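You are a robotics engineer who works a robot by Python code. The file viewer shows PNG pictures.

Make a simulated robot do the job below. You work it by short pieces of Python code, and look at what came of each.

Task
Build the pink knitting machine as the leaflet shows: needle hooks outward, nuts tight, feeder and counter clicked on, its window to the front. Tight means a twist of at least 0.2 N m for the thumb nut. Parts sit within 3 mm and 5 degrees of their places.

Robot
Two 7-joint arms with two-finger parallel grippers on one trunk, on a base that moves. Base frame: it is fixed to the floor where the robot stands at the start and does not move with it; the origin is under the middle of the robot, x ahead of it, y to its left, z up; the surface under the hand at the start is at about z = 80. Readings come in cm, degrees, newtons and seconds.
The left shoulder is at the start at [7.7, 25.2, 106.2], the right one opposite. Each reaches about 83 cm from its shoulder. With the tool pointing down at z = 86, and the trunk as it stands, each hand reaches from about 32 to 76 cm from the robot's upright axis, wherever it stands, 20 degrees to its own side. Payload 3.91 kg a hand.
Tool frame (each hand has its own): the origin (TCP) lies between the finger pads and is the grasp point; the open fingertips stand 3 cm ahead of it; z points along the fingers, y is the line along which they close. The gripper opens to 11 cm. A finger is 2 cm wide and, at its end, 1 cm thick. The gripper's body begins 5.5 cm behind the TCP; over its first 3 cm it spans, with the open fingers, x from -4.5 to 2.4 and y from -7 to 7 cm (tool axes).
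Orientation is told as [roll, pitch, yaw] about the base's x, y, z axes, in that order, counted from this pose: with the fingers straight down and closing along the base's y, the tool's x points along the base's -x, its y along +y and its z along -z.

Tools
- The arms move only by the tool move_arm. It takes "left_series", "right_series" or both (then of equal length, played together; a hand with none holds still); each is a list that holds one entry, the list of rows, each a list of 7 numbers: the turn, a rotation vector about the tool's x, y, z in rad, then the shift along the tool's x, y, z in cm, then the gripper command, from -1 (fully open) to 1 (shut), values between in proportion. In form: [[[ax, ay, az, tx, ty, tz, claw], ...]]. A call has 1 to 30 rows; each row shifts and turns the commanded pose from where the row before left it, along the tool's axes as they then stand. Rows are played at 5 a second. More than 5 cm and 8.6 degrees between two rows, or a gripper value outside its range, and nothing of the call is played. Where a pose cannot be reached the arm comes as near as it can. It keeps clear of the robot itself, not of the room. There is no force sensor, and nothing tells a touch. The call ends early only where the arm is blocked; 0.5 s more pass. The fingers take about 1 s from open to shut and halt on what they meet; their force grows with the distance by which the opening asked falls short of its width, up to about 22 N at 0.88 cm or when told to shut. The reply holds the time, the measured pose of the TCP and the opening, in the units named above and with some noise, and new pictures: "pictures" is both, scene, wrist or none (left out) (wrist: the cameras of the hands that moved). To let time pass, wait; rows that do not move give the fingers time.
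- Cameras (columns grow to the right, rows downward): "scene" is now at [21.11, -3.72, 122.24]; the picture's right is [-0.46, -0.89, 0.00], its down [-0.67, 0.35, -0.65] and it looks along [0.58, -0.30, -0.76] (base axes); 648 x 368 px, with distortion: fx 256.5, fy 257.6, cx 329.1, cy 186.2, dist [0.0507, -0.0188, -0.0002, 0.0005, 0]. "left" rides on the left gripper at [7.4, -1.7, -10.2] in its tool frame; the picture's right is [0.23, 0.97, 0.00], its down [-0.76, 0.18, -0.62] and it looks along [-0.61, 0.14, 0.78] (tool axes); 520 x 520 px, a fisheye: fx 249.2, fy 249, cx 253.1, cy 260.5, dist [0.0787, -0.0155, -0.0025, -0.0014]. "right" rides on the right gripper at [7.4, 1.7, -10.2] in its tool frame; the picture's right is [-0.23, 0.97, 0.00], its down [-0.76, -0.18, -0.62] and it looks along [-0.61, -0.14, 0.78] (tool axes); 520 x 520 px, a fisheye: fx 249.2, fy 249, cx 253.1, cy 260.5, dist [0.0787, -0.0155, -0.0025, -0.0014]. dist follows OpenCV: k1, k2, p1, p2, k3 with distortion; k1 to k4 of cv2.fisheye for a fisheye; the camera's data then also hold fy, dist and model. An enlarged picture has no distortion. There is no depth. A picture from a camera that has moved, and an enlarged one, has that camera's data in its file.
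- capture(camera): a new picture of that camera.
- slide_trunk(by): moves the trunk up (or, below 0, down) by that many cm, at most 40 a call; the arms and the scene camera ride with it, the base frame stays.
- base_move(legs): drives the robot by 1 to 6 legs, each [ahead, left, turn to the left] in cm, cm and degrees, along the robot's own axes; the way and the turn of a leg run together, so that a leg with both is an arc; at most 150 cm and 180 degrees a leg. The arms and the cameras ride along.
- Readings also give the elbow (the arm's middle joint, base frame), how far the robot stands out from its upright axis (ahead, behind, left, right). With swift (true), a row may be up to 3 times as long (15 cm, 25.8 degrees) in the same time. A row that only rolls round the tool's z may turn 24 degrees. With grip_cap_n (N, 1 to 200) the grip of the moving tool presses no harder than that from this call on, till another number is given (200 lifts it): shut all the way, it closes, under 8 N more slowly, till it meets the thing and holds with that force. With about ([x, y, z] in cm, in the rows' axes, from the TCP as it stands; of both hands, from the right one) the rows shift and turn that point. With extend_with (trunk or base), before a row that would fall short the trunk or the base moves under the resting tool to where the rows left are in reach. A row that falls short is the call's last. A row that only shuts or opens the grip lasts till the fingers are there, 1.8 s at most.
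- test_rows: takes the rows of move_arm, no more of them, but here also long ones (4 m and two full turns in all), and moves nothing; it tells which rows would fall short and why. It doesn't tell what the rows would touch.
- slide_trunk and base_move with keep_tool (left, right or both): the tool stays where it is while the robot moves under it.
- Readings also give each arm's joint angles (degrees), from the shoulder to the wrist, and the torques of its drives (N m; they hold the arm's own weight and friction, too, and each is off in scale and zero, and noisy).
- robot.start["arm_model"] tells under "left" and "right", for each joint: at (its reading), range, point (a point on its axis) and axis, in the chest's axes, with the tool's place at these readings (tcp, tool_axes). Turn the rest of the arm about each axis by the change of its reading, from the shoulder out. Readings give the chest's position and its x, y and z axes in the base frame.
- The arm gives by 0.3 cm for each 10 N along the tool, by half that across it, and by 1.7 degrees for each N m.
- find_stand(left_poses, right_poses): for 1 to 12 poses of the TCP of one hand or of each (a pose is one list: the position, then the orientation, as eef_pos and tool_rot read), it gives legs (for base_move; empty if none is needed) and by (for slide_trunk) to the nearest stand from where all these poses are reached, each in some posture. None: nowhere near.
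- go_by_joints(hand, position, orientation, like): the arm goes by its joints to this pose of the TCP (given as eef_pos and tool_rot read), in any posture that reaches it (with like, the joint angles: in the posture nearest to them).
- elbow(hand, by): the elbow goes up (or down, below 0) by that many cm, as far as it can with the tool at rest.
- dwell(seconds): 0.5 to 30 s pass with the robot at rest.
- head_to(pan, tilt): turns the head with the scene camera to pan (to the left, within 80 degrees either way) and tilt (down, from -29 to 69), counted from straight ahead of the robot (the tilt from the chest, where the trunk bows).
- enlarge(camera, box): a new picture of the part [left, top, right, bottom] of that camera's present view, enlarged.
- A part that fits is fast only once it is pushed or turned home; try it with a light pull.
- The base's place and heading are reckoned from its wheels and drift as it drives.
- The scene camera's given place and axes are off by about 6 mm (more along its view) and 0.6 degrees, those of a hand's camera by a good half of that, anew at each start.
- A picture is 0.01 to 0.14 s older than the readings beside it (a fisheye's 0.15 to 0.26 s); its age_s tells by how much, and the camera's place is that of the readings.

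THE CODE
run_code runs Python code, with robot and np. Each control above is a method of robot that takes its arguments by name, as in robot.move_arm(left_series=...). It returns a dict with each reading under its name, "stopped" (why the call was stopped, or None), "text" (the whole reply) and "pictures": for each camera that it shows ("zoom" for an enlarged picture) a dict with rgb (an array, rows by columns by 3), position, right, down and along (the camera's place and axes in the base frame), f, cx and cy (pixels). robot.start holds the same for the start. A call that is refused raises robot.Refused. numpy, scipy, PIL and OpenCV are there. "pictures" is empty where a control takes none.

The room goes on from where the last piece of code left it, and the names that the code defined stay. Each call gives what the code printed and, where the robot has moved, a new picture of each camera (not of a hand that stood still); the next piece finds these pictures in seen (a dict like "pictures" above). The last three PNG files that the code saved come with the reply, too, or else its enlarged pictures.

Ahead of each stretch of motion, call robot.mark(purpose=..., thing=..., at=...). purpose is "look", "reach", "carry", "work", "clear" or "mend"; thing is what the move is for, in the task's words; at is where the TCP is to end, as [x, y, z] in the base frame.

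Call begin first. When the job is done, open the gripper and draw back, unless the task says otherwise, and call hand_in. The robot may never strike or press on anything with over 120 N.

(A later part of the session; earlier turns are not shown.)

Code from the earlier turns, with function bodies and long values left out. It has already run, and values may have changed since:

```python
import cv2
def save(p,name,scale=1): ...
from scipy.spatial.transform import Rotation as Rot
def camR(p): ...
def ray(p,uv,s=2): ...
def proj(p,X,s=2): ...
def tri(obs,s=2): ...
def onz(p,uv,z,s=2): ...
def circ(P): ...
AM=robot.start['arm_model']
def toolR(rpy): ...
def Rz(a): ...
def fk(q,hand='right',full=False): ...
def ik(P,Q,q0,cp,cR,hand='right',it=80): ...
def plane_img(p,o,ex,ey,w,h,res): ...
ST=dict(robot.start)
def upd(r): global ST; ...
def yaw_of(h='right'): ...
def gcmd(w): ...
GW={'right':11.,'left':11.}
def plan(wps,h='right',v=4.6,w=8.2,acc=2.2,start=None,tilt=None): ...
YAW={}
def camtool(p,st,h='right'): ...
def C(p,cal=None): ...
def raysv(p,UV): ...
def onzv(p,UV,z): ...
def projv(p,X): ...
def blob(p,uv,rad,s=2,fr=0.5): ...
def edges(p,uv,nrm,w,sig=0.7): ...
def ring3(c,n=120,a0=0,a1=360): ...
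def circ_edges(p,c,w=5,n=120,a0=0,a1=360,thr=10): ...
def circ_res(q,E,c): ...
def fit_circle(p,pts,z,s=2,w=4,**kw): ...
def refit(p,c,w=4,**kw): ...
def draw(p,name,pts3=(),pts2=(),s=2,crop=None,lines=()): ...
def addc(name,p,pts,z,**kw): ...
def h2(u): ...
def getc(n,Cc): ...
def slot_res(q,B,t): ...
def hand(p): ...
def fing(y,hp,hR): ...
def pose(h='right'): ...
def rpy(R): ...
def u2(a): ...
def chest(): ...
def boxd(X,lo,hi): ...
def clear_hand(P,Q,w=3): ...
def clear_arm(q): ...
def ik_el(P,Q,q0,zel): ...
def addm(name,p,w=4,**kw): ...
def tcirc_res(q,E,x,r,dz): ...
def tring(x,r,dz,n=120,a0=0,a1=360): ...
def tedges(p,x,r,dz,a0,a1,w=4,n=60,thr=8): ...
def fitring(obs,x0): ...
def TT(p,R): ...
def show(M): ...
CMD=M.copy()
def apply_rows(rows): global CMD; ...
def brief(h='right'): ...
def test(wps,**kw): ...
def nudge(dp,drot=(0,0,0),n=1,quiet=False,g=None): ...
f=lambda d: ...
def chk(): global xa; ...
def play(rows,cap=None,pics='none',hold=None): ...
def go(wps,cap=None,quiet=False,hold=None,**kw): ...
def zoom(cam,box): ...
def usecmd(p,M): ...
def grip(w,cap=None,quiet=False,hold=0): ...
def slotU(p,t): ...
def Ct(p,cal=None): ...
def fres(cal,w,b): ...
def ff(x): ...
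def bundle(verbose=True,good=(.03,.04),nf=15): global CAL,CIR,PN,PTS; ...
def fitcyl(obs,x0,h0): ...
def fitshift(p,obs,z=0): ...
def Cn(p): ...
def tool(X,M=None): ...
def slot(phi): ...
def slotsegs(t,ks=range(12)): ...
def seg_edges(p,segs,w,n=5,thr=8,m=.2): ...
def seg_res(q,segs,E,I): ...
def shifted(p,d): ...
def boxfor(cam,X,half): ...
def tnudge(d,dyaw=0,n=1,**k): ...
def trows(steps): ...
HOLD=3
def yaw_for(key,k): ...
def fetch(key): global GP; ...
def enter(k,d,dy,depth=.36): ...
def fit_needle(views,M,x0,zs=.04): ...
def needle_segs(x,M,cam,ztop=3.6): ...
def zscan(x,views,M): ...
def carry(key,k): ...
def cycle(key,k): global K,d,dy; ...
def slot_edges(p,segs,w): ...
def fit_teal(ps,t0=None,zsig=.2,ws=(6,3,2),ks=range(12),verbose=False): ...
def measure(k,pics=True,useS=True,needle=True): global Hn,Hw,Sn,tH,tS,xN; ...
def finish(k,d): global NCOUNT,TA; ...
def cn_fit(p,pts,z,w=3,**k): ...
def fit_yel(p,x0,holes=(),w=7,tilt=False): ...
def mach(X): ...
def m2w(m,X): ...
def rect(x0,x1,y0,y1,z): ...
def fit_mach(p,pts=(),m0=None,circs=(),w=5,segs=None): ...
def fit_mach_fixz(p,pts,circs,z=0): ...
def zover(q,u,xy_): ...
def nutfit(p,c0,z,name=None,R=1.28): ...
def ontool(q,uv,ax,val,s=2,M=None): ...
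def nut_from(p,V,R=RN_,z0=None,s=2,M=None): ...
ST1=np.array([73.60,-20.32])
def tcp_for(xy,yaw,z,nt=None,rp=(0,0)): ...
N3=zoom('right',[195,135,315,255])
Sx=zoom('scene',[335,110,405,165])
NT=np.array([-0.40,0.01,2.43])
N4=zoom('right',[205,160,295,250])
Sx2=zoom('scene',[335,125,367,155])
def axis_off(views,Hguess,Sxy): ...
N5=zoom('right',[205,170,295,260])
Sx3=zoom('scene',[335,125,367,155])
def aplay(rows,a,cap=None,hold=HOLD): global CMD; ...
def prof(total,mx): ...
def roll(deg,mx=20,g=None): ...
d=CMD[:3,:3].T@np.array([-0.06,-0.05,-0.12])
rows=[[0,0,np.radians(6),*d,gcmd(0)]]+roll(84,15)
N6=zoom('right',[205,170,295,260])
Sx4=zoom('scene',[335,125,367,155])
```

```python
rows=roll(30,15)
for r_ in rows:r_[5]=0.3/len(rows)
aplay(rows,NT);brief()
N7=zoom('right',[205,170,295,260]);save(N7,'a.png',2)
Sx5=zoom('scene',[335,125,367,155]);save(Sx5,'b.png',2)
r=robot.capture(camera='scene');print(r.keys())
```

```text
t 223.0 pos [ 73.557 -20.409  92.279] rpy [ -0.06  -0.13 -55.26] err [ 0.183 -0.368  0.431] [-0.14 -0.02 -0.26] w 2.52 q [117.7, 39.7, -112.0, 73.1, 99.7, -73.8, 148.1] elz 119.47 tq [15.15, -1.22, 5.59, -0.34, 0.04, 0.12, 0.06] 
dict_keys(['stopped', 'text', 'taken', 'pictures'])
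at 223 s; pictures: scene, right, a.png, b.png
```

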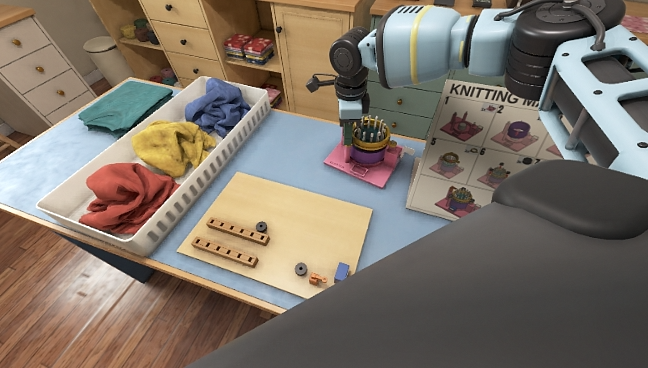

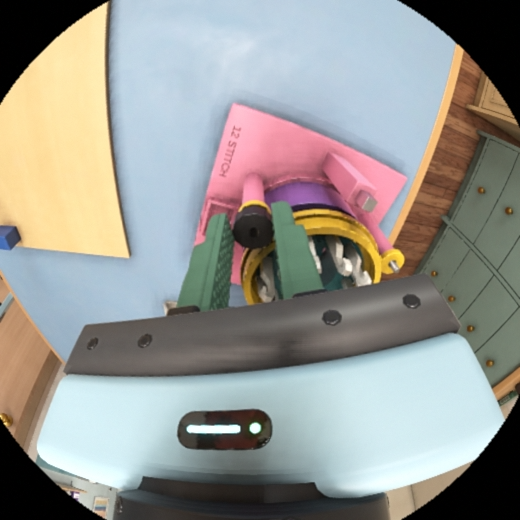

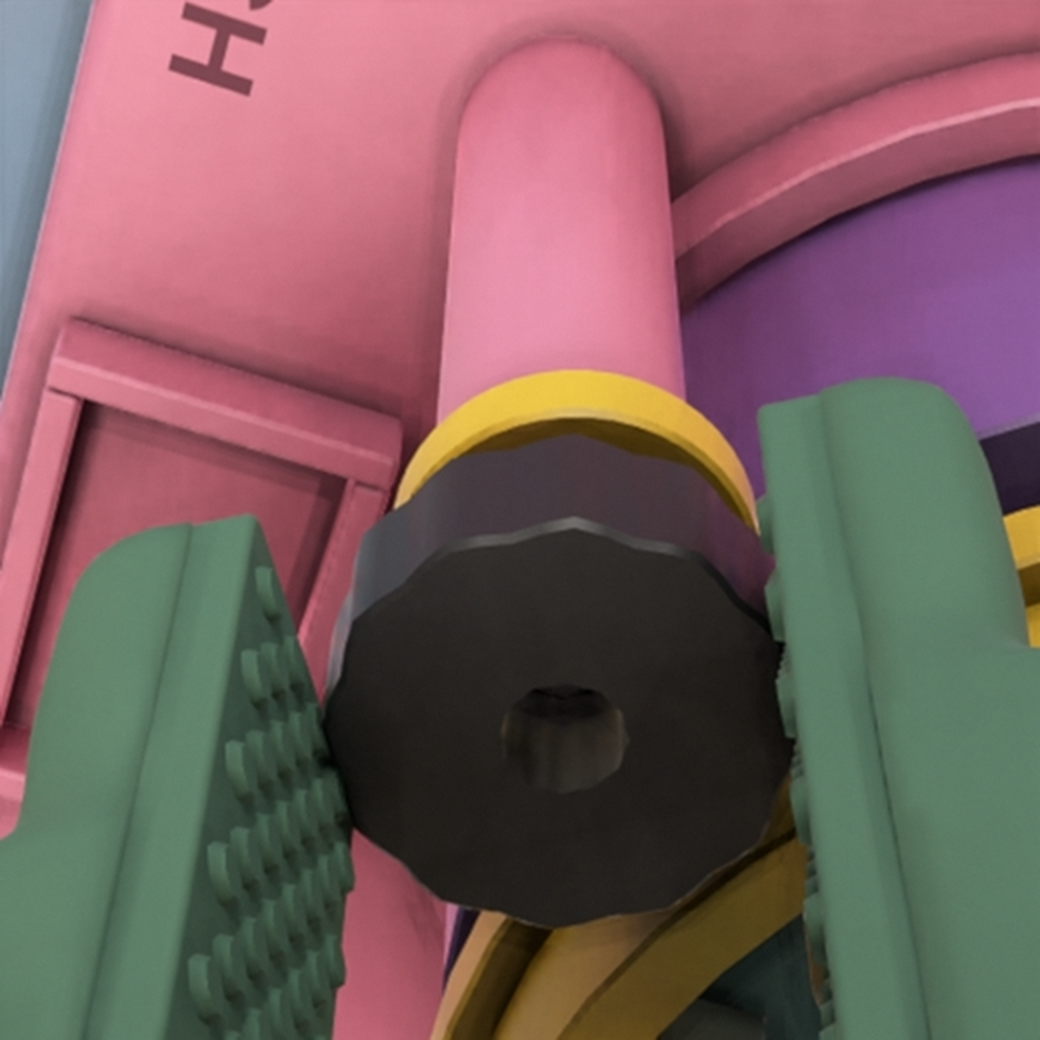

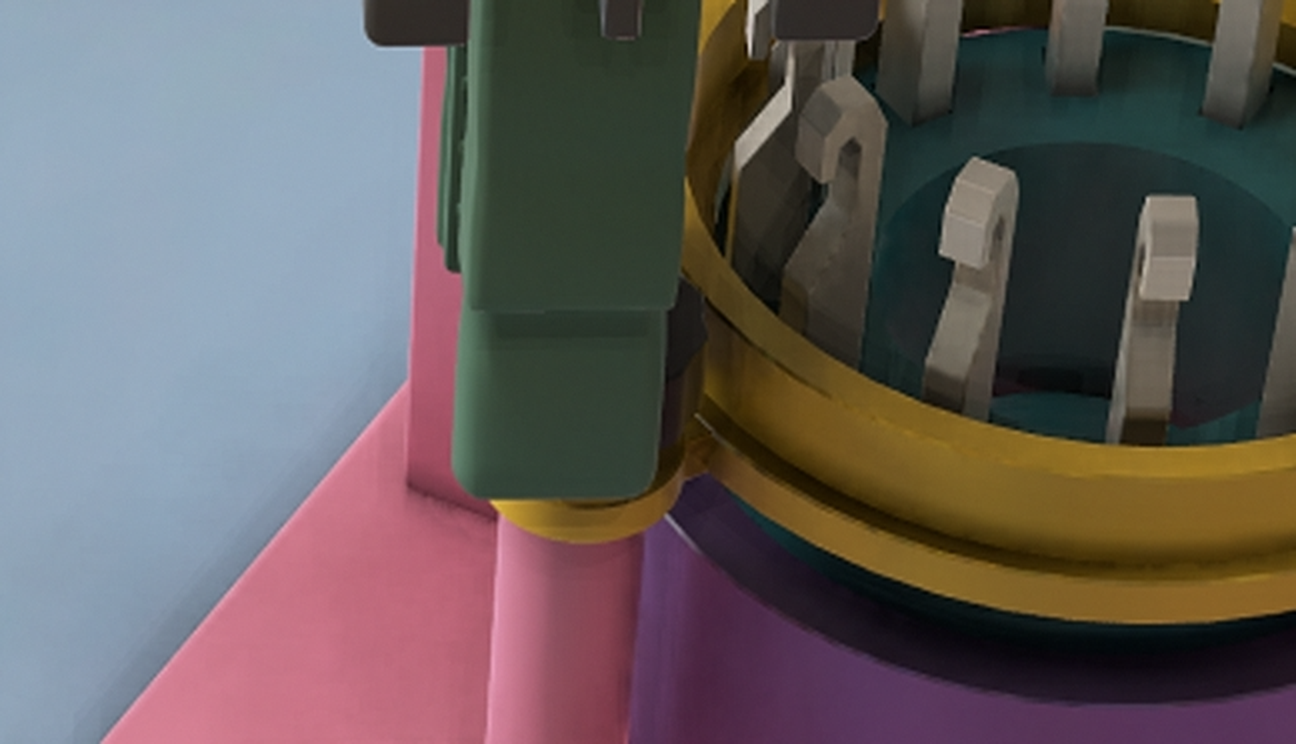

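```python
def row(dz=0,deg=0,g=None,dx=0,dy=0):
    if g is not None:GW['right']=g
    return [0,0,np.radians(deg),dx,dy,dz,gcmd(GW['right'])]
rows=[row(dz=-0.3),row(dz=-0.15,g=3.2),row()]+roll(-90,22)
aplay(rows,NT);brief()
N8=zoom('right',[205,170,295,260]);save(N8,'a.png',2)
Sx6=zoom('scene',[335,125,367,155]);save(Sx6,'b.png',2)
```

```text
t 225.5 pos [ 73.453 -20.701  92.275] rpy [ 0.19  0.07 34.95] err [ 0.164 -0.1   -0.023] [ 0.11  0.17 -0.05] w 3.24 q [116.4, 41.8, -108.9, 75.6, 97.4, -75.0, 58.9] elz 118.95 tq [17.71, -0.58, 7.13, -0.7, 0.02, -0.02, 0.06]
at 226 s; pictures: scene, right, a.png, b.png
```

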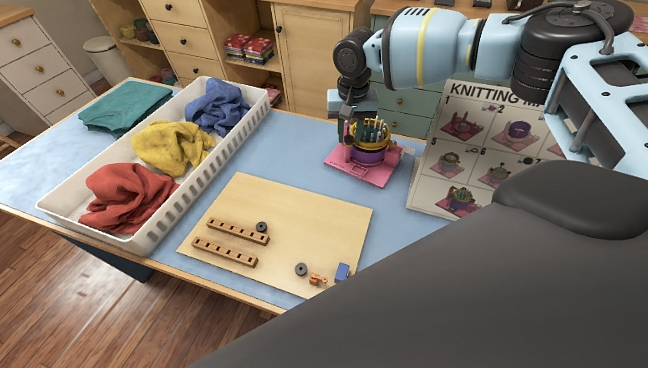

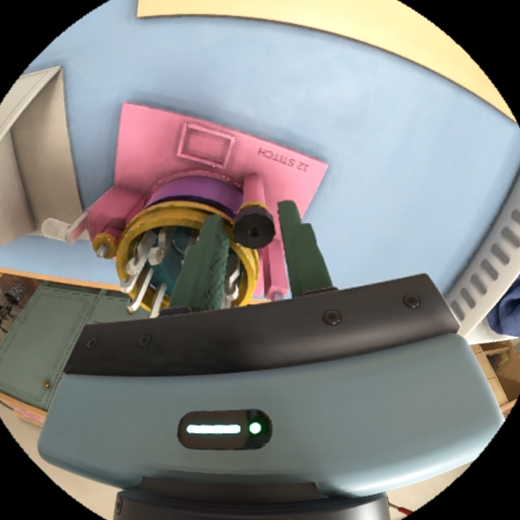

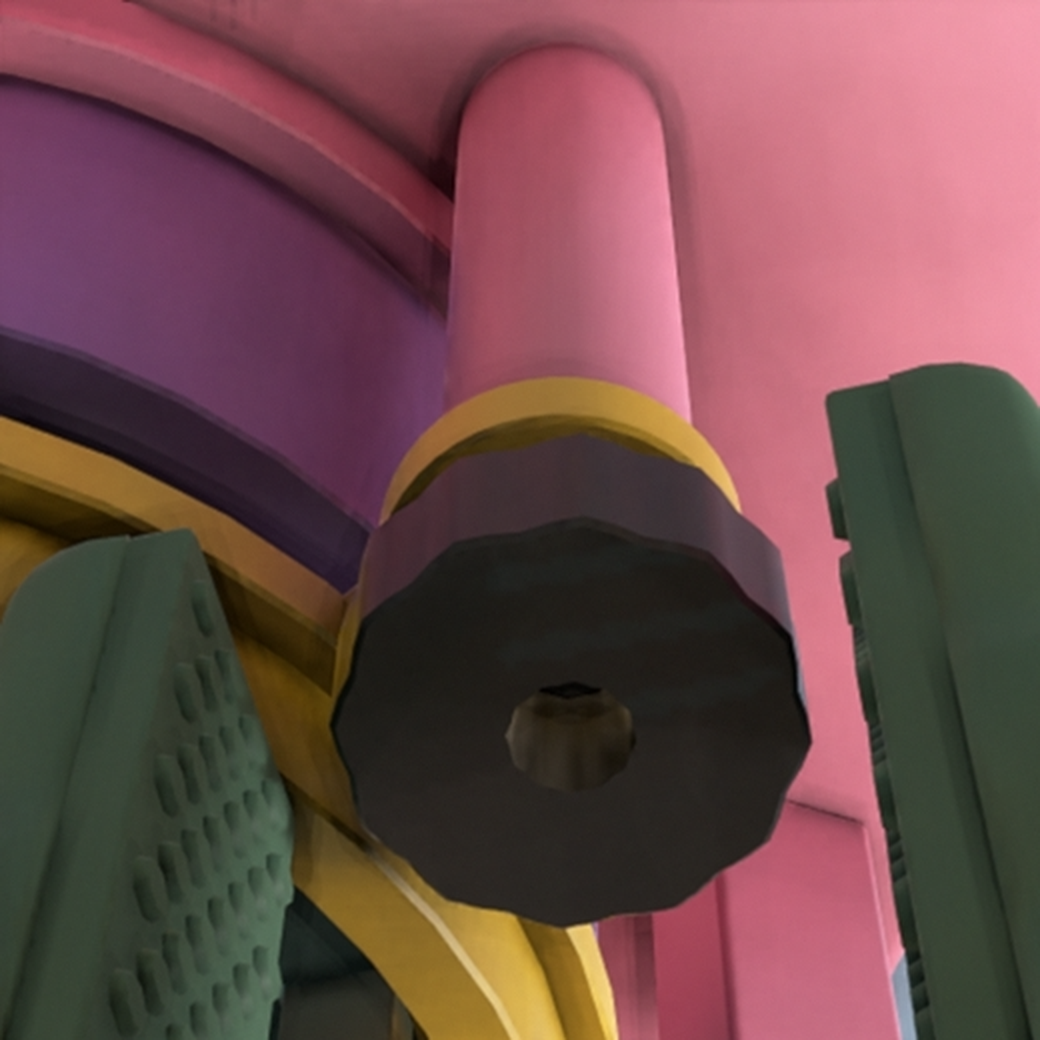

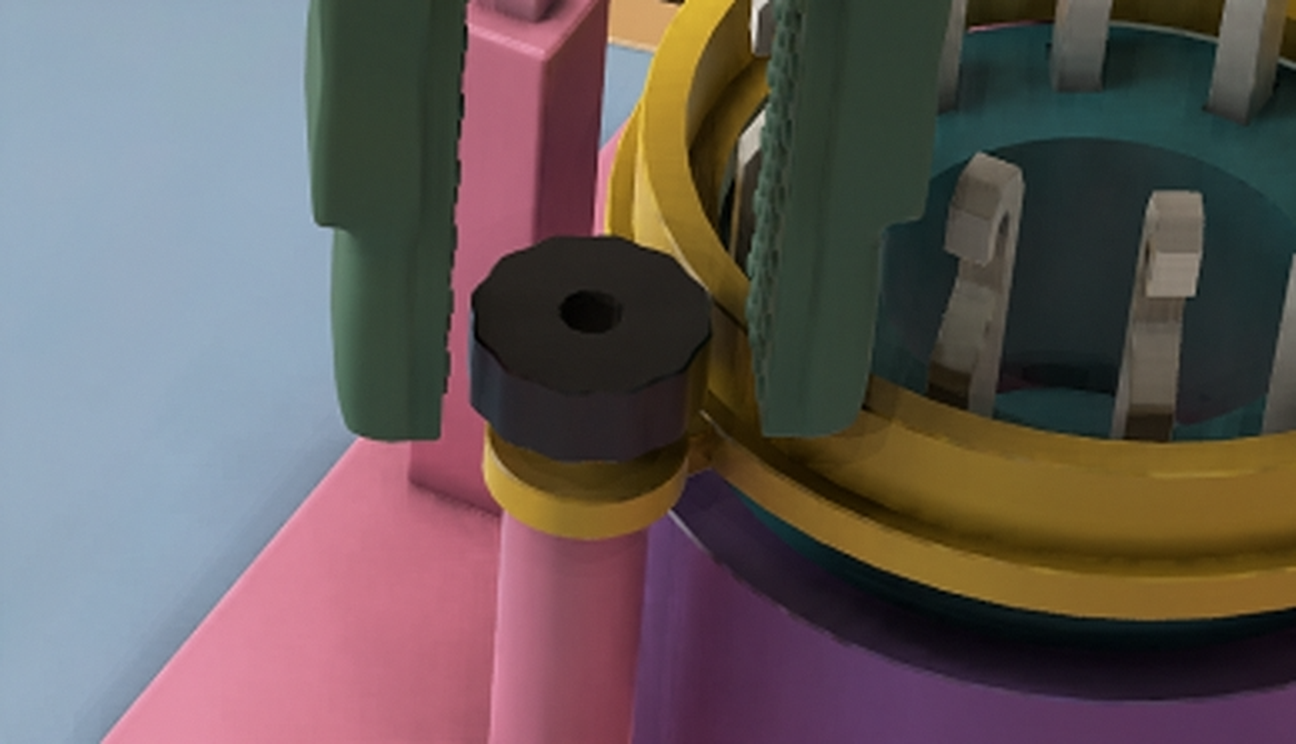

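```python
rows=[row(g=1.8),row()]+roll(105,20)
for r_ in rows[2:]:r_[5]=0.06/(len(rows)-2)
aplay(rows,NT,cap=200,hold=1);brief()
N9=zoom('right',[205,170,295,260]);save(N9,'c.png',2)
rows=[row(g=3.2),row(dz=-0.06)]+roll(-105,22)
aplay(rows,NT);brief()
N10=zoom('right',[205,170,295,260]);save(N10,'a.png',2)
Sx7=zoom('scene',[335,125,367,155]);save(Sx7,'b.png',2)
```

```text
t 228.0 pos [ 73.526 -20.334  92.495] rpy [  0.11   0.09 -70.25] err [ 0.061 -0.342  0.257] [ 0.12 -0.07 -0.25] w 2.43 q [117.3, 39.7, -112.0, 72.9, 99.6, -73.4, 162.9] elz 119.66 tq [17.05, -1.13, 6.92, -0.73, 0.12, -0.15, 0.01] 
t 230.5 pos [ 73.674 -20.615  92.514] rpy [ 0.23 -0.01 34.89] err [ 0.384 -0.014  0.216] [ 0.19  0.13 -0.11] w 3.22 q [115.9, 41.9, -108.1, 75.5, 96.7, -75.4, 59.0] elz 118.78 tq [17.45, -1.37, 7.15, -0.79, -0.01, -0.03, 0.05]
at 231 s; pictures: scene, c.png, a.png, b.png
```

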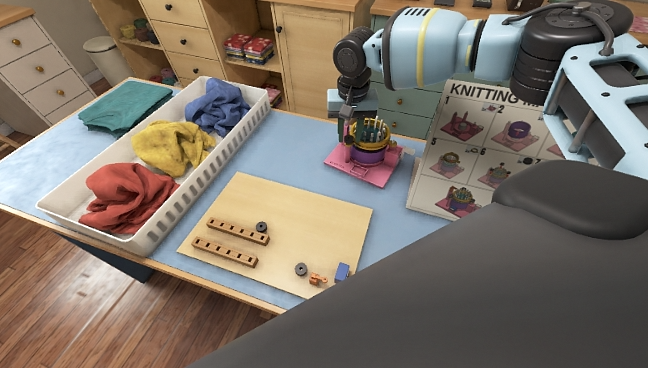

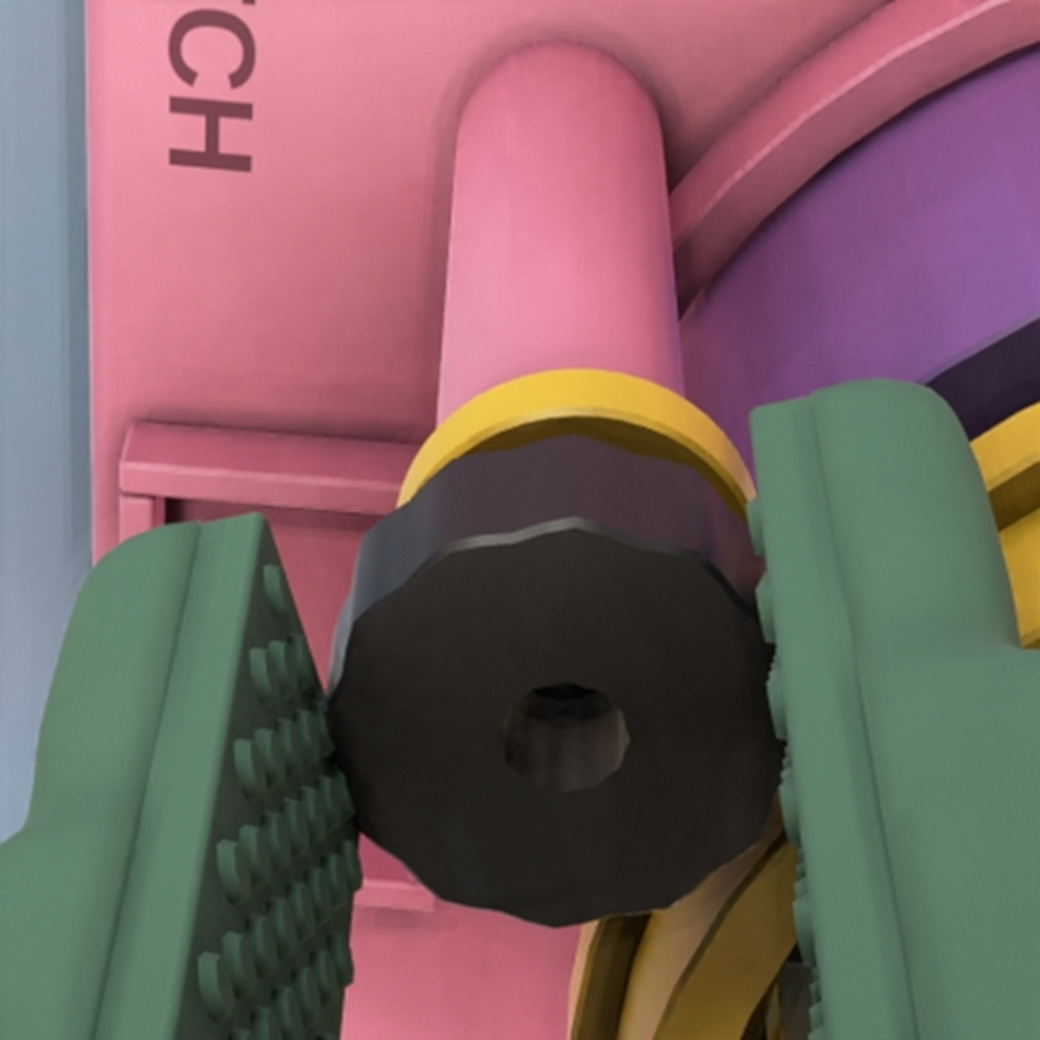

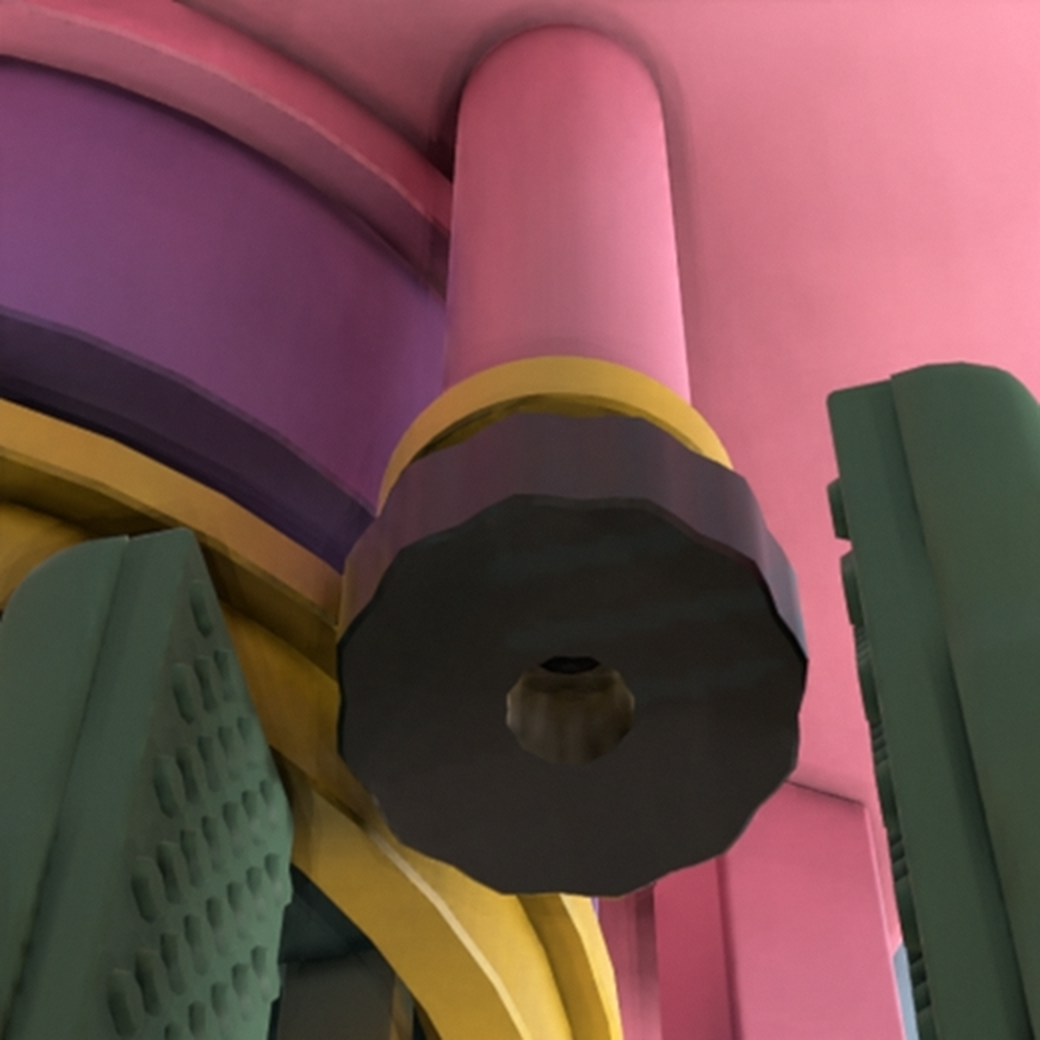

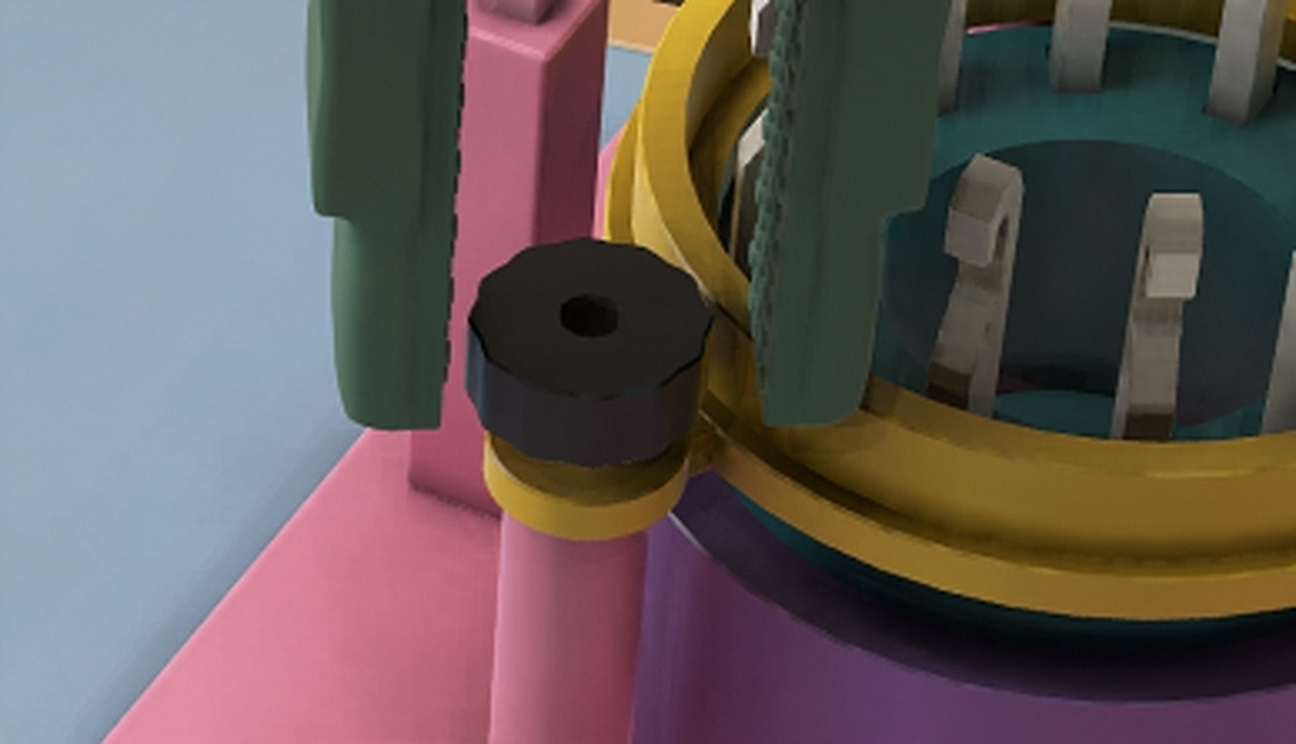

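```python
def nut_h(p,xy,huv,ear_a=(170,260),show=None):
    """height of the nut's top over the ear's lower edge, scene view"""
    q=C(p);hb=blob(p,huv,22,fr=.5)
    return hb
from scipy.ndimage import shift as ndshift
def reg(a,b,box):
    x0,y0,x1,y1=box
    A=a['rgb'].astype(np.float32).mean(2)[y0:y1,x0:x1];B=b['rgb'].astype(np.float32).mean(2)[y0:y1,x0:x1]
    W=np.eye(2,3,dtype=np.float32);cc,W=cv2.findTransformECC(A,B,W,cv2.MOTION_TRANSLATION,(3,100,1e-6),None,3);return W[:,2]
for a,b in [(Sx3,Sx6),(Sx6,Sx7)]:
    print(reg(a,b,(225,250,400,340)))
for p,uv in [(Sx6,(590,312)),(Sx7,(588,316))]:
    print(blob(p,uv,22),reg(Sx6,p,(270,135,320,178)))
q=C(Sx7)
cc,E=fit_circle(Sx7,[(485,470),(520,522),(585,540),(650,522),(686,480)],87.6,a0=130,a1=290);print('ear low edge',cc)
xy=ST1
def zat(q,uv,xy):
    o,d=ray(q,uv,2);t=np.dot(np.array(xy)-o[:2],d[:2])/np.dot(d[:2],d[:2]);return (o+t*d)[2]
u=np.array([np.cos(np.radians(209)),np.sin(np.radians(209))])
print('hole',zat(q,(588.5,316),xy),'nut front top',zat(q,(583,396),xy+1.27*u),'nut front bottom',zat(q,(582,466),xy+1.27*u),'ear top',zat(q,(582,505),xy+1.08*u),'ear bottom',zat(q,(582,540),xy+1.08*u))
q=C(Sx);print('stud top',zat(q,(357,405),xy),'ear top',zat(q,(355,478),xy+1.08*u))
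zz=zoom('scene',[342,137,356,150]);save(zz,'a.png',2)
save(Sx2['rgb'][170:250,250:340],'b.png',8)
```

```text
[ 1.411 -1.558]
[-0.072  0.709]
[294.278 155.661] [-0. -0.]
[293.72  157.972] [-0.257  2.113]
ear low edge [ 73.744 -20.353  87.6     1.094]
hole 89.84359765719049 nut front top 89.86389572911094 nut front bottom 88.89957011365672 ear top 88.17901996405914 ear bottom 87.68096730258453
stud top 89.10490587880338 ear top 88.20192494877102
at 231 s; pictures: a.png, b.png
```

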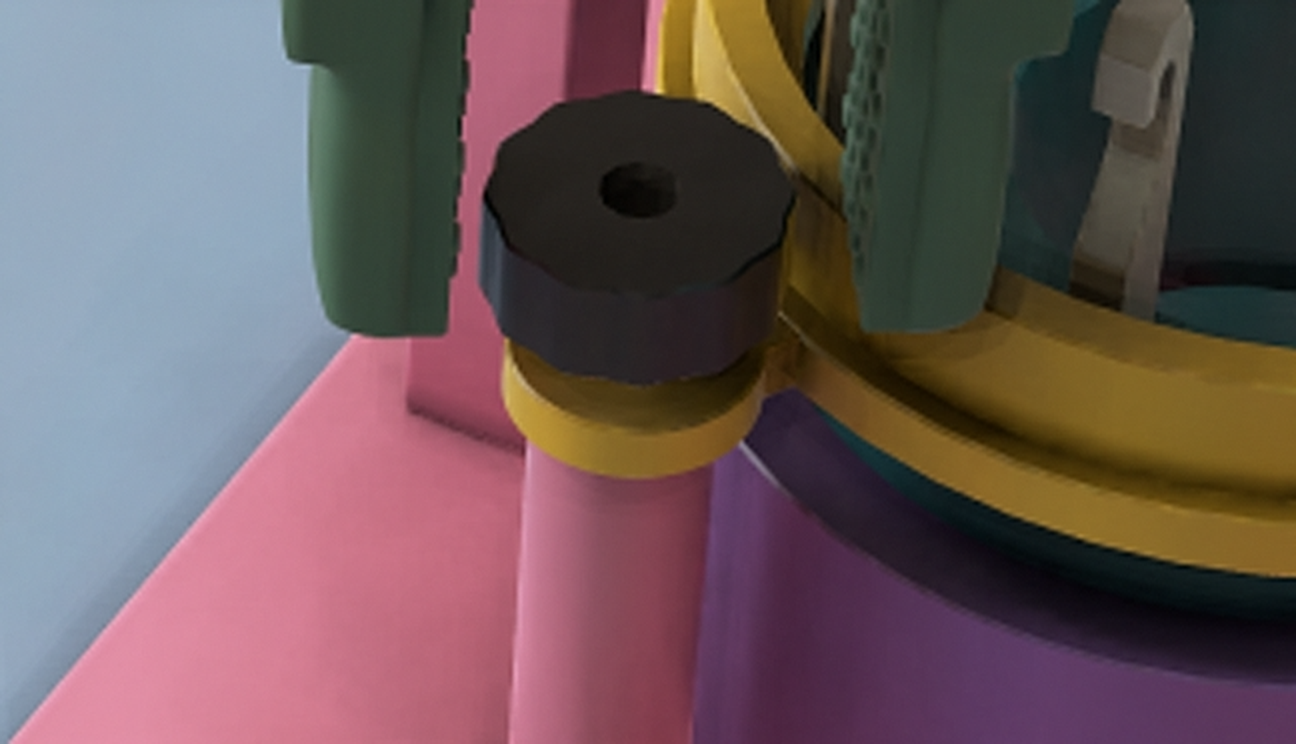

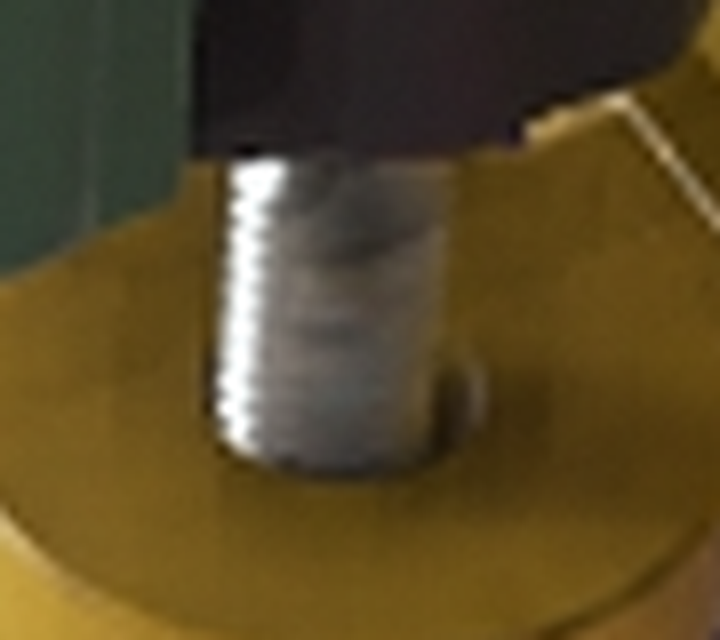

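```python
print(AM['right']['range'],clear_arm(np.array(ST['right_joint angles'])),CMD[:3,3],YAW['right'])
A1=(CMD[:3,3]+CMD[:3,:3]@NT)[:2];print(A1)
rows=[[0,0,0,NT[0]*.3,0,-0.85,gcmd(3.2)],[0,0,0,NT[0]*.7,0,0,gcmd(1.5)]]+roll(-220,23,g=0)
t=rows+[[0,0,0,0,0,.65,1]]+roll(325,23,g=0)
print(robot.test_rows(right_series=[t[:30]])['text'],len(t))
print(robot.test_rows(right_series=[[[0,0,0,NT[0],0,-.85,0]]+[[0,0,np.radians(-55),0,0,0,0]]*4+[[0,0,np.radians(65),0,0,0,0]]*5])['text'])
```

```text
[[-66.0, 170.0], [-23.0, 147.0], [-147.0, 147.0], [2.0, 144.0], [-164.0, 164.0], [-115.0, 115.0], [-172.0, 172.0]] 6.896515624874501 [ 73.289 -20.601  92.298] 35.0
[ 73.611 -20.364]
every row is in reach 30
every row is in reach
at 231 s; pictures: scene
```

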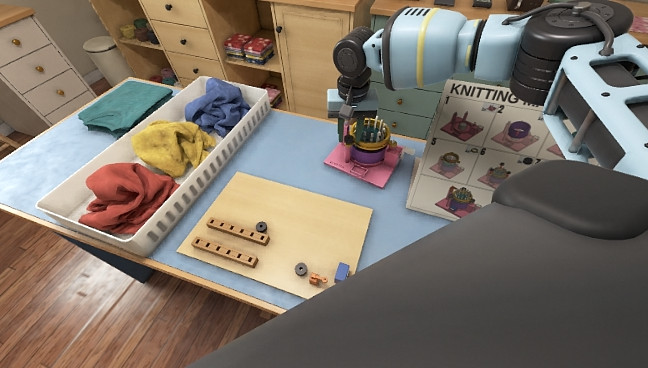

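```python
Z0=np.zeros(3)
robot.mark(purpose='work',thing='thumb nut',at=[73.6,-20.36,92.5])
rows=[row(dz=-0.8,dx=NT[0]*.5),row(dz=-0.05,dx=NT[0]*.5),row(g=0)]+roll(-220,23)
aplay(rows,Z0,hold=0);brief()
rows=[row(dz=0.4),row(dz=0.22)]
rr=roll(325,23)
for r_ in rr:r_[5]=0.0
aplay(rows+rr,Z0,hold=2);brief()
Sx8=zoom('scene',[335,125,367,155]);save(Sx8,'b.png',2)
N11=zoom('right',[205,170,295,260]);save(N11,'a.png',2)
```

```text
t 234.4 pos [ 73.52  -20.677  93.318] rpy [   0.01   -0.29 -105.08] err [-0.097 -0.305  0.17 ] [-0.28  0.06 -0.08] w 0.0 q [113.7, 42.0, -102.3, 74.4, 94.1, -79.5, -161.4] elz 117.9 tq [17.32, 0.16, 7.39, -0.35, -0.04, -0.04, -0.02] 
t 238.5 pos [ 73.512 -20.634  92.801] rpy [  0.03  -0.02 -70.15] err [-0.105 -0.262  0.273] [-0.   -0.03 -0.15] w 0.0 q [118.0, 40.6, -111.8, 74.1, 99.5, -74.1, 163.1] elz 119.79 tq [15.64, -0.76, 6.46, -0.62, 0.01, 0.08, 0.01]
at 239 s; pictures: scene, right, b.png, a.png
```

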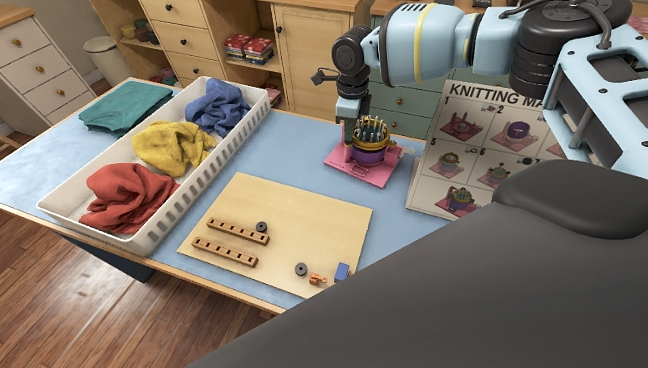

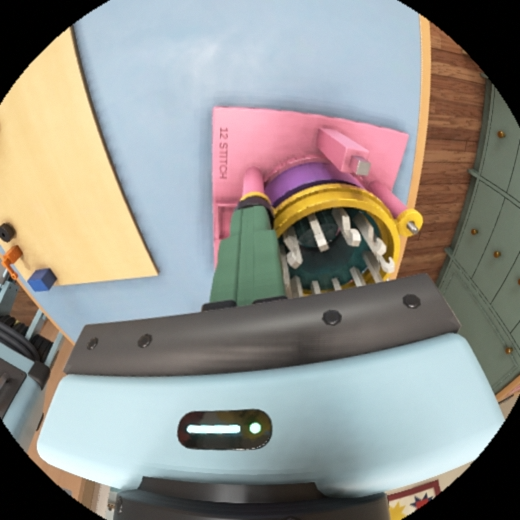

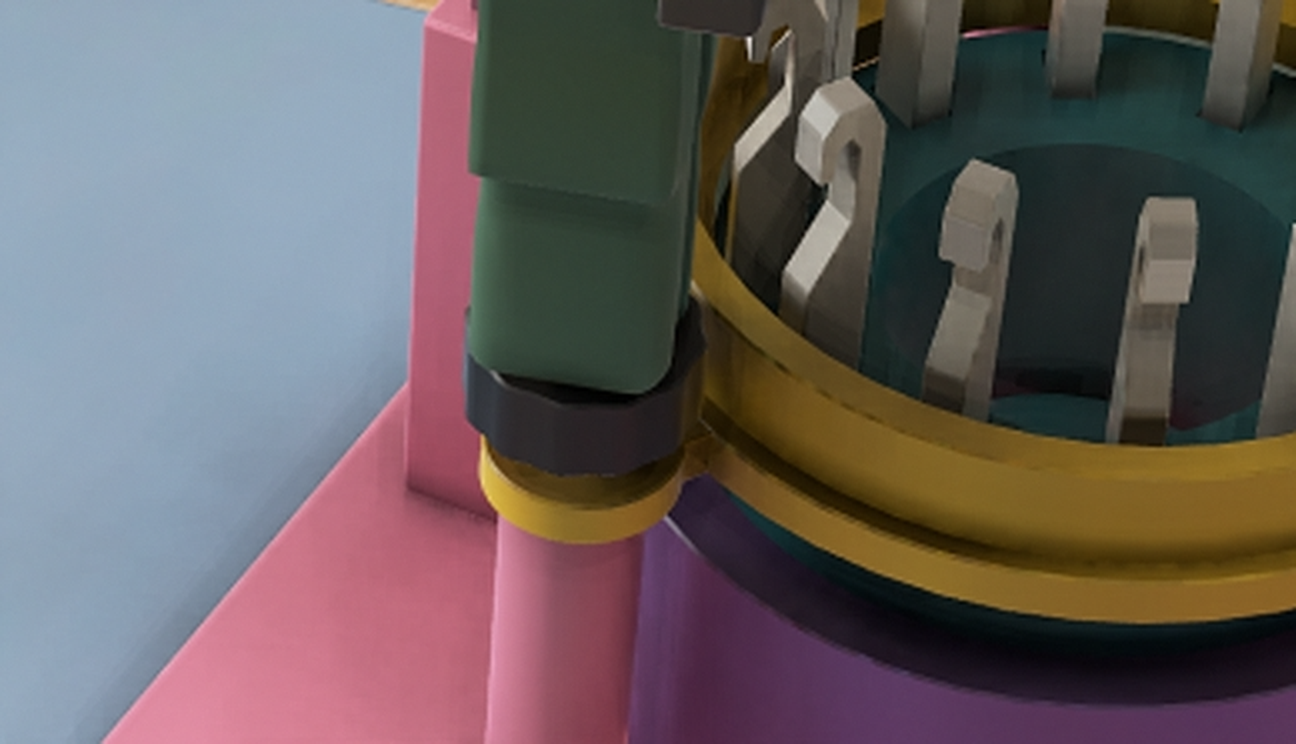

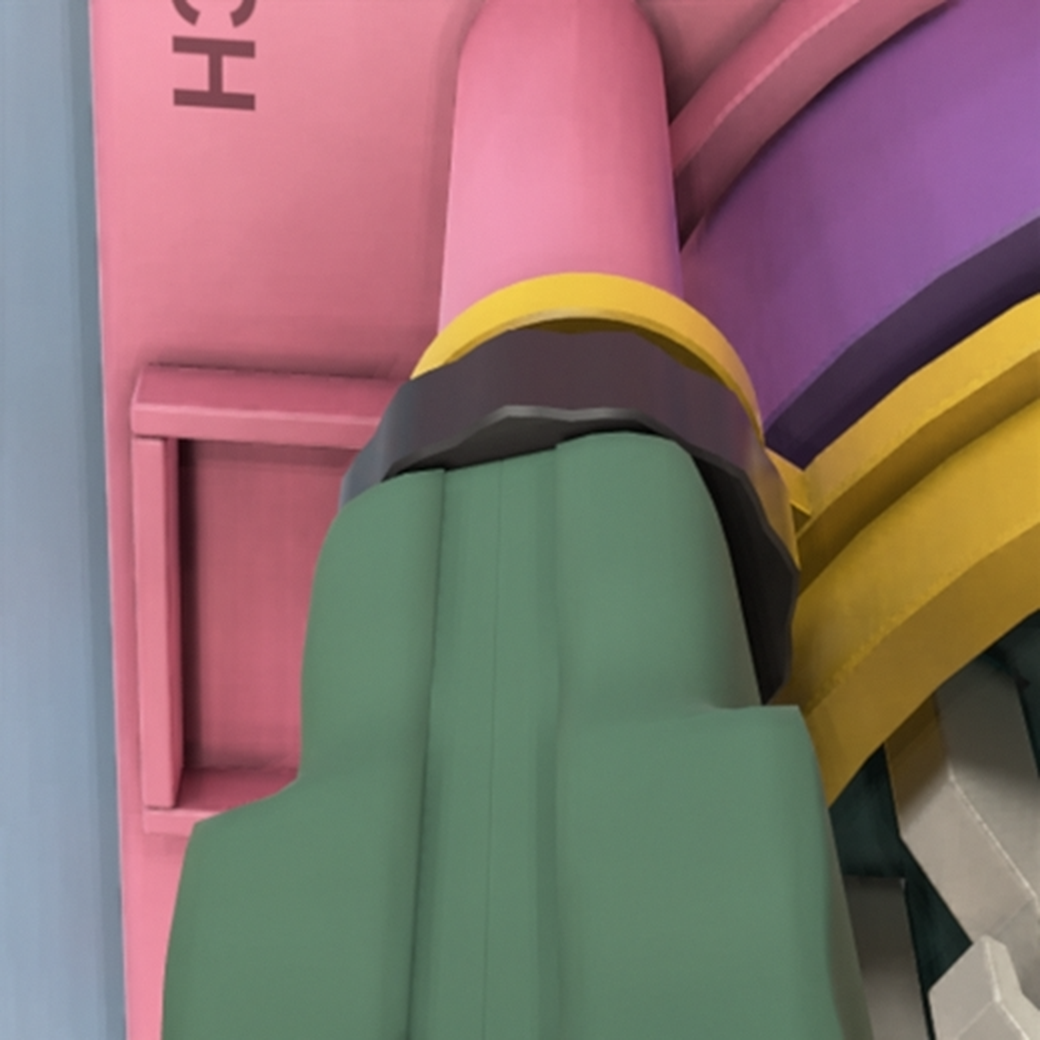

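```python
def gap1(p):
    """front lower edge of the nut and of the ear in the scene zoom (1x px)"""
    im=p['rgb'].astype(float);out=[]
    for x in range(278,304):
        c=im[215:285,x];yel=(c[:,0]+c[:,1])/2-c[:,2];g=c[:,1]-c[:,2]
        i=np.argmax(g>14);t0=i-1+(14-g[i-1])/(g[i]-g[i-1])
        j=i+20+np.argmax(g[i+20:]<g[i+20:].max()*.4) if True else 0
        k=i+np.argmax(g[i:]);j=k+np.argmax(g[k:]<g[k]*.45);t1=j-1+(g[k]*.45-g[j-1])/(g[j]-g[j-1])
        out.append((t0,t1))
    o=np.array(out).mean(0);return (o[1]-o[0])/36.4
print([round(gap1(p),3) for p in (Sx6,Sx7,Sx8)])
def spin(deg,lift=0.55,sink=0.09,mx=23.5,hold=2):
    rows=[row(dz=-lift)]+roll(-deg,mx)+[row(dz=lift+sink)]+roll(deg,mx)
    aplay(rows,Z0,hold=hold)
G=[]
for i in range(3):
    spin(325);brief();s_=zoom('scene',[335,125,367,155]);G.append(s_);print(round(gap1(s_),3))
save(np.hstack([g['rgb'][120:290,220:380] for g in [Sx8]+G]),'a.png',2)
```

```text
[np.float64(1.045), np.float64(1.003), np.float64(0.919)]
t 245.8 pos [ 73.543 -20.648  92.53 ] rpy [ -0.     0.15 -70.11] err [-0.074 -0.276  0.092] [ 0.14  0.05 -0.11] w 0.0 q [118.3, 41.0, -111.3, 74.5, 99.2, -74.4, 163.2] elz 119.43 tq [15.43, 0.14, 5.89, -0.84, -0.07, -0.26, 0.01] 
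0.847
t 252.9 pos [ 73.629 -20.605  92.575] rpy [  0.02   0.33 -70.09] err [ 0.012 -0.233  0.227] [ 0.32  0.09 -0.09] w 0.0 q [119.0, 40.8, -112.4, 74.4, 99.9, -73.7, 163.0] elz 119.31 tq [14.8, -0.58, 5.64, -0.83, -0.02, -0.18, 0.05] 
0.774
t 260.1 pos [ 73.577 -20.722  92.513] rpy [ -0.06   0.14 -70.01] err [-0.04  -0.35   0.255] [ 0.11  0.11 -0.01] w 0.0 q [118.8, 41.0, -111.6, 74.5, 99.5, -74.3, 163.0] elz 119.18 tq [14.92, 0.25, 5.76, -0.66, -0.03, -0.14, 0.06] 
0.692
at 260 s; pictures: scene, a.png
```

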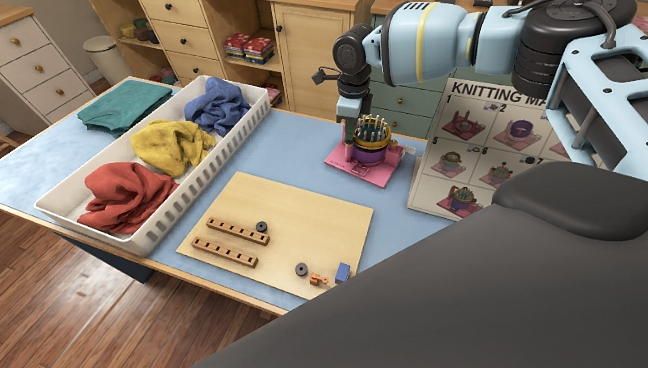

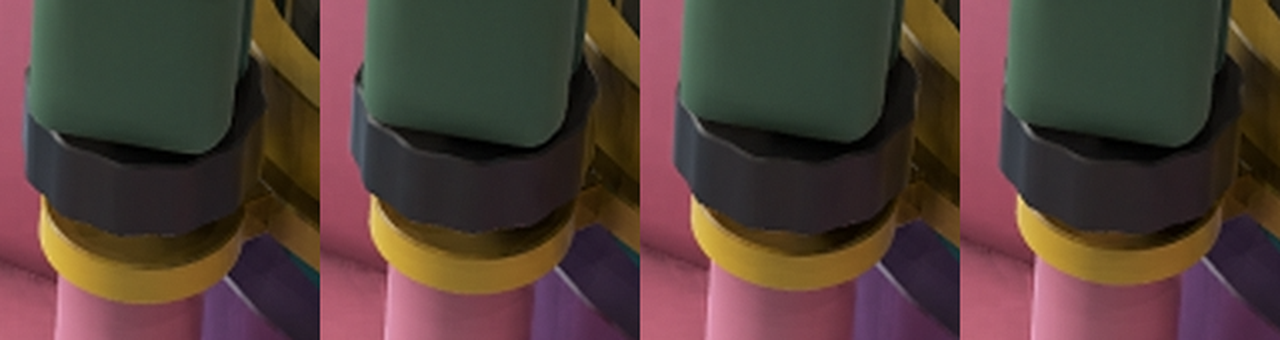

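```python
last=gap1(G[-1])
for i in range(2):
    spin(325,sink=0.06);brief();s_=zoom('scene',[335,125,367,155]);G.append(s_);g=gap1(s_);print(round(g,3))
    if last-g<0.05:break
    last=g
save(np.hstack([g['rgb'][120:290,220:380] for g in G[-3:]]),'a.png',2.5)
```

```text
t 267.2 pos [ 73.829 -20.877  92.399] rpy [  0.11   0.06 -70.17] err [ 0.212 -0.505  0.201] [ 0.09 -0.08 -0.17] w 0.0 q [117.8, 41.0, -110.8, 74.4, 98.7, -74.6, 163.2] elz 119.37 tq [14.26, -2.97, 5.81, -0.24, 0.12, 0.2, 0.08] 
0.678
at 267 s; pictures: scene, a.png
```

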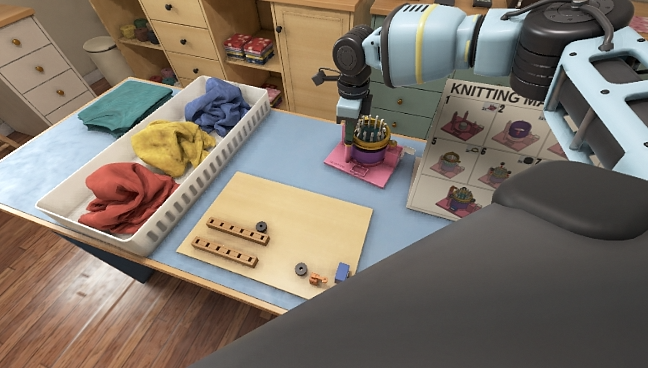

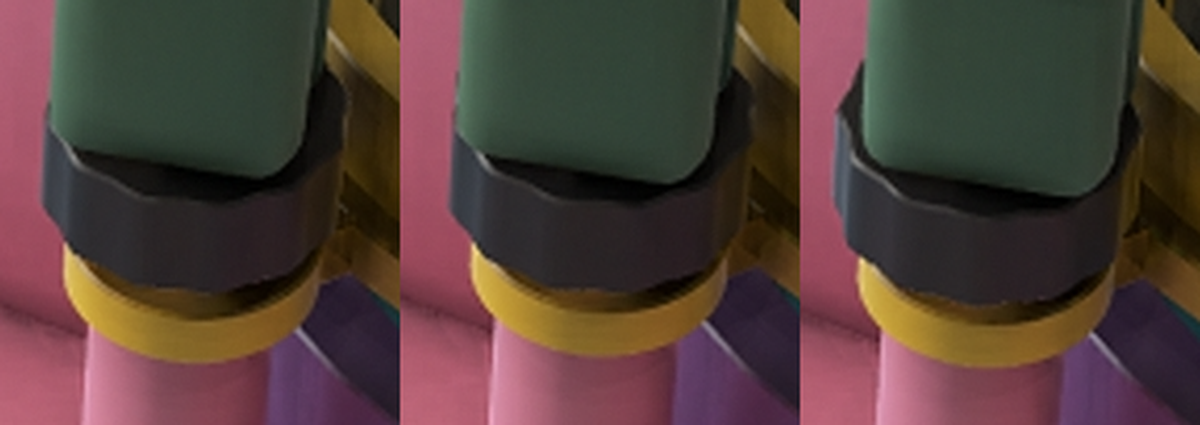

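```python
N12=zoom('right',[205,160,295,250]);save(N12,'a.png',2)
```

```text
at 267 s; pictures: a.png
```

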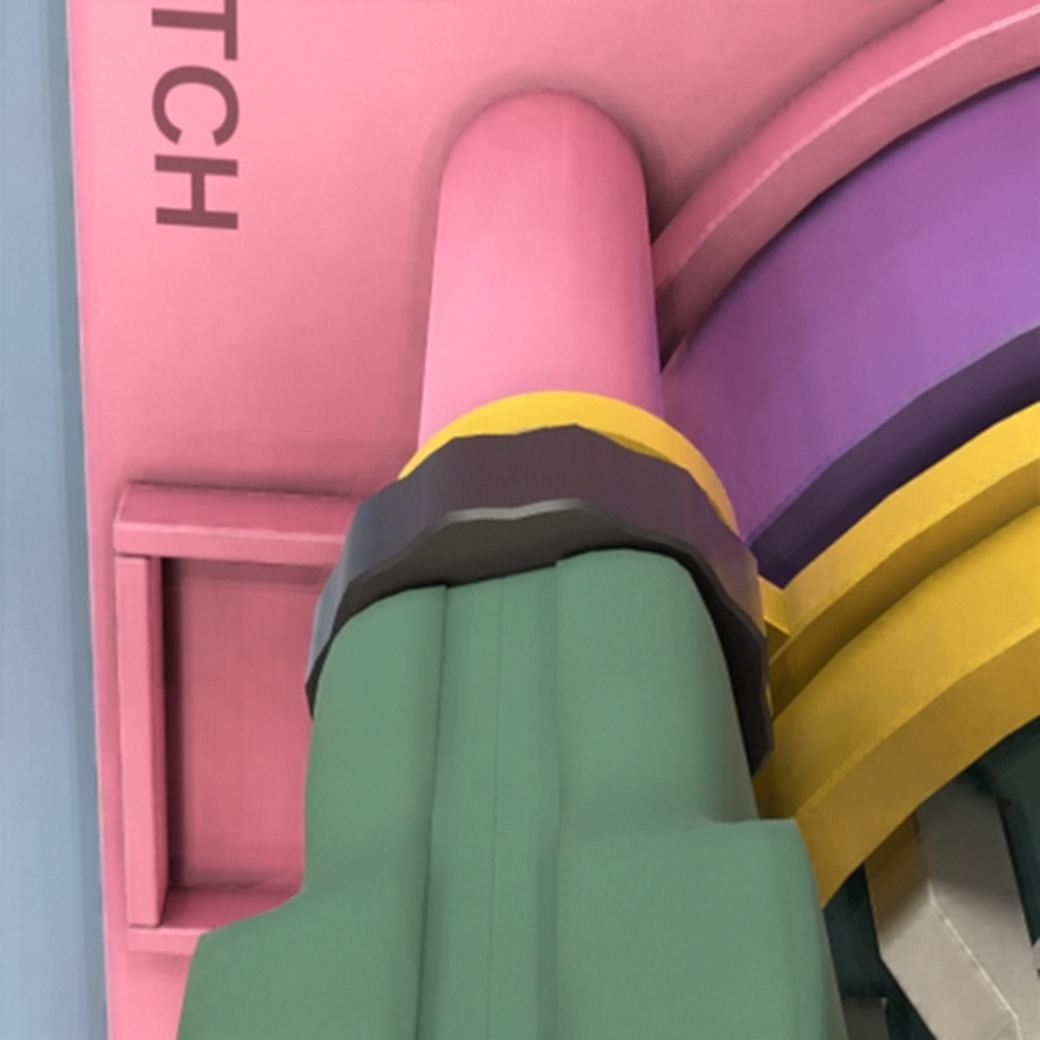

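```python
c,ph,e=nut_from(N12,[(577,499),(455,510),(356,582),(306,686),(773,749),(690,548)],R=1.3,z0=CMD[2,3]-3);print(c,ph,e,tool(c))
# flats lie at ph+15; the closing axis is at yaw+90
y_=[y for y in np.arange(-60,30,30)+ph+15-30 if -22<y<=8];print(y_)
```

```text
[ 73.621 -20.412  88.929] 28.31763823493923 1.225999507638836 [-0.039 -0.01   3.269]
[np.float64(-16.68236176506077)]
at 267 s; pictures: none, as the robot has not moved
```

```python
NT=np.array([-0.42,0.0,2.42])
P=tcp_for(A1,-16.7,91.75-2.42);print(P,CMD[:3,3])
robot.mark(purpose='work',thing='thumb nut',at=[float(x) for x in P])
go([dict(dp=[0,0,0.55],yaw=-70,g=0,stop=True),dict(p=[P[0],P[1],92.75],yaw=-16.7,g=3.2,stop=True),dict(p=P,yaw=-16.7,g=3.2,v=0.6)])
N13=zoom('right',[205,170,295,260]);save(N13,'a.png',2)
Sx9=zoom('scene',[322,105,430,185]);save(Sx9,'b.png',2)
```

```text
[ 73.209 -20.243  91.75 ] [ 73.617 -20.372  92.198]
t 270.1 pos [ 73.336 -20.423  91.803] rpy [ -0.    -0.17 -16.46] err [ 0.127 -0.18   0.053] [-0.05 -0.16  0.24] w 3.2 q [116.2, 40.7, -109.3, 74.6, 97.2, -74.6, 110.5] elz 118.64 tq [17.61, 0.02, 7.26, -0.49, 0.0, -0.01, 0.04]
at 270 s; pictures: scene, right, a.png, b.png
```

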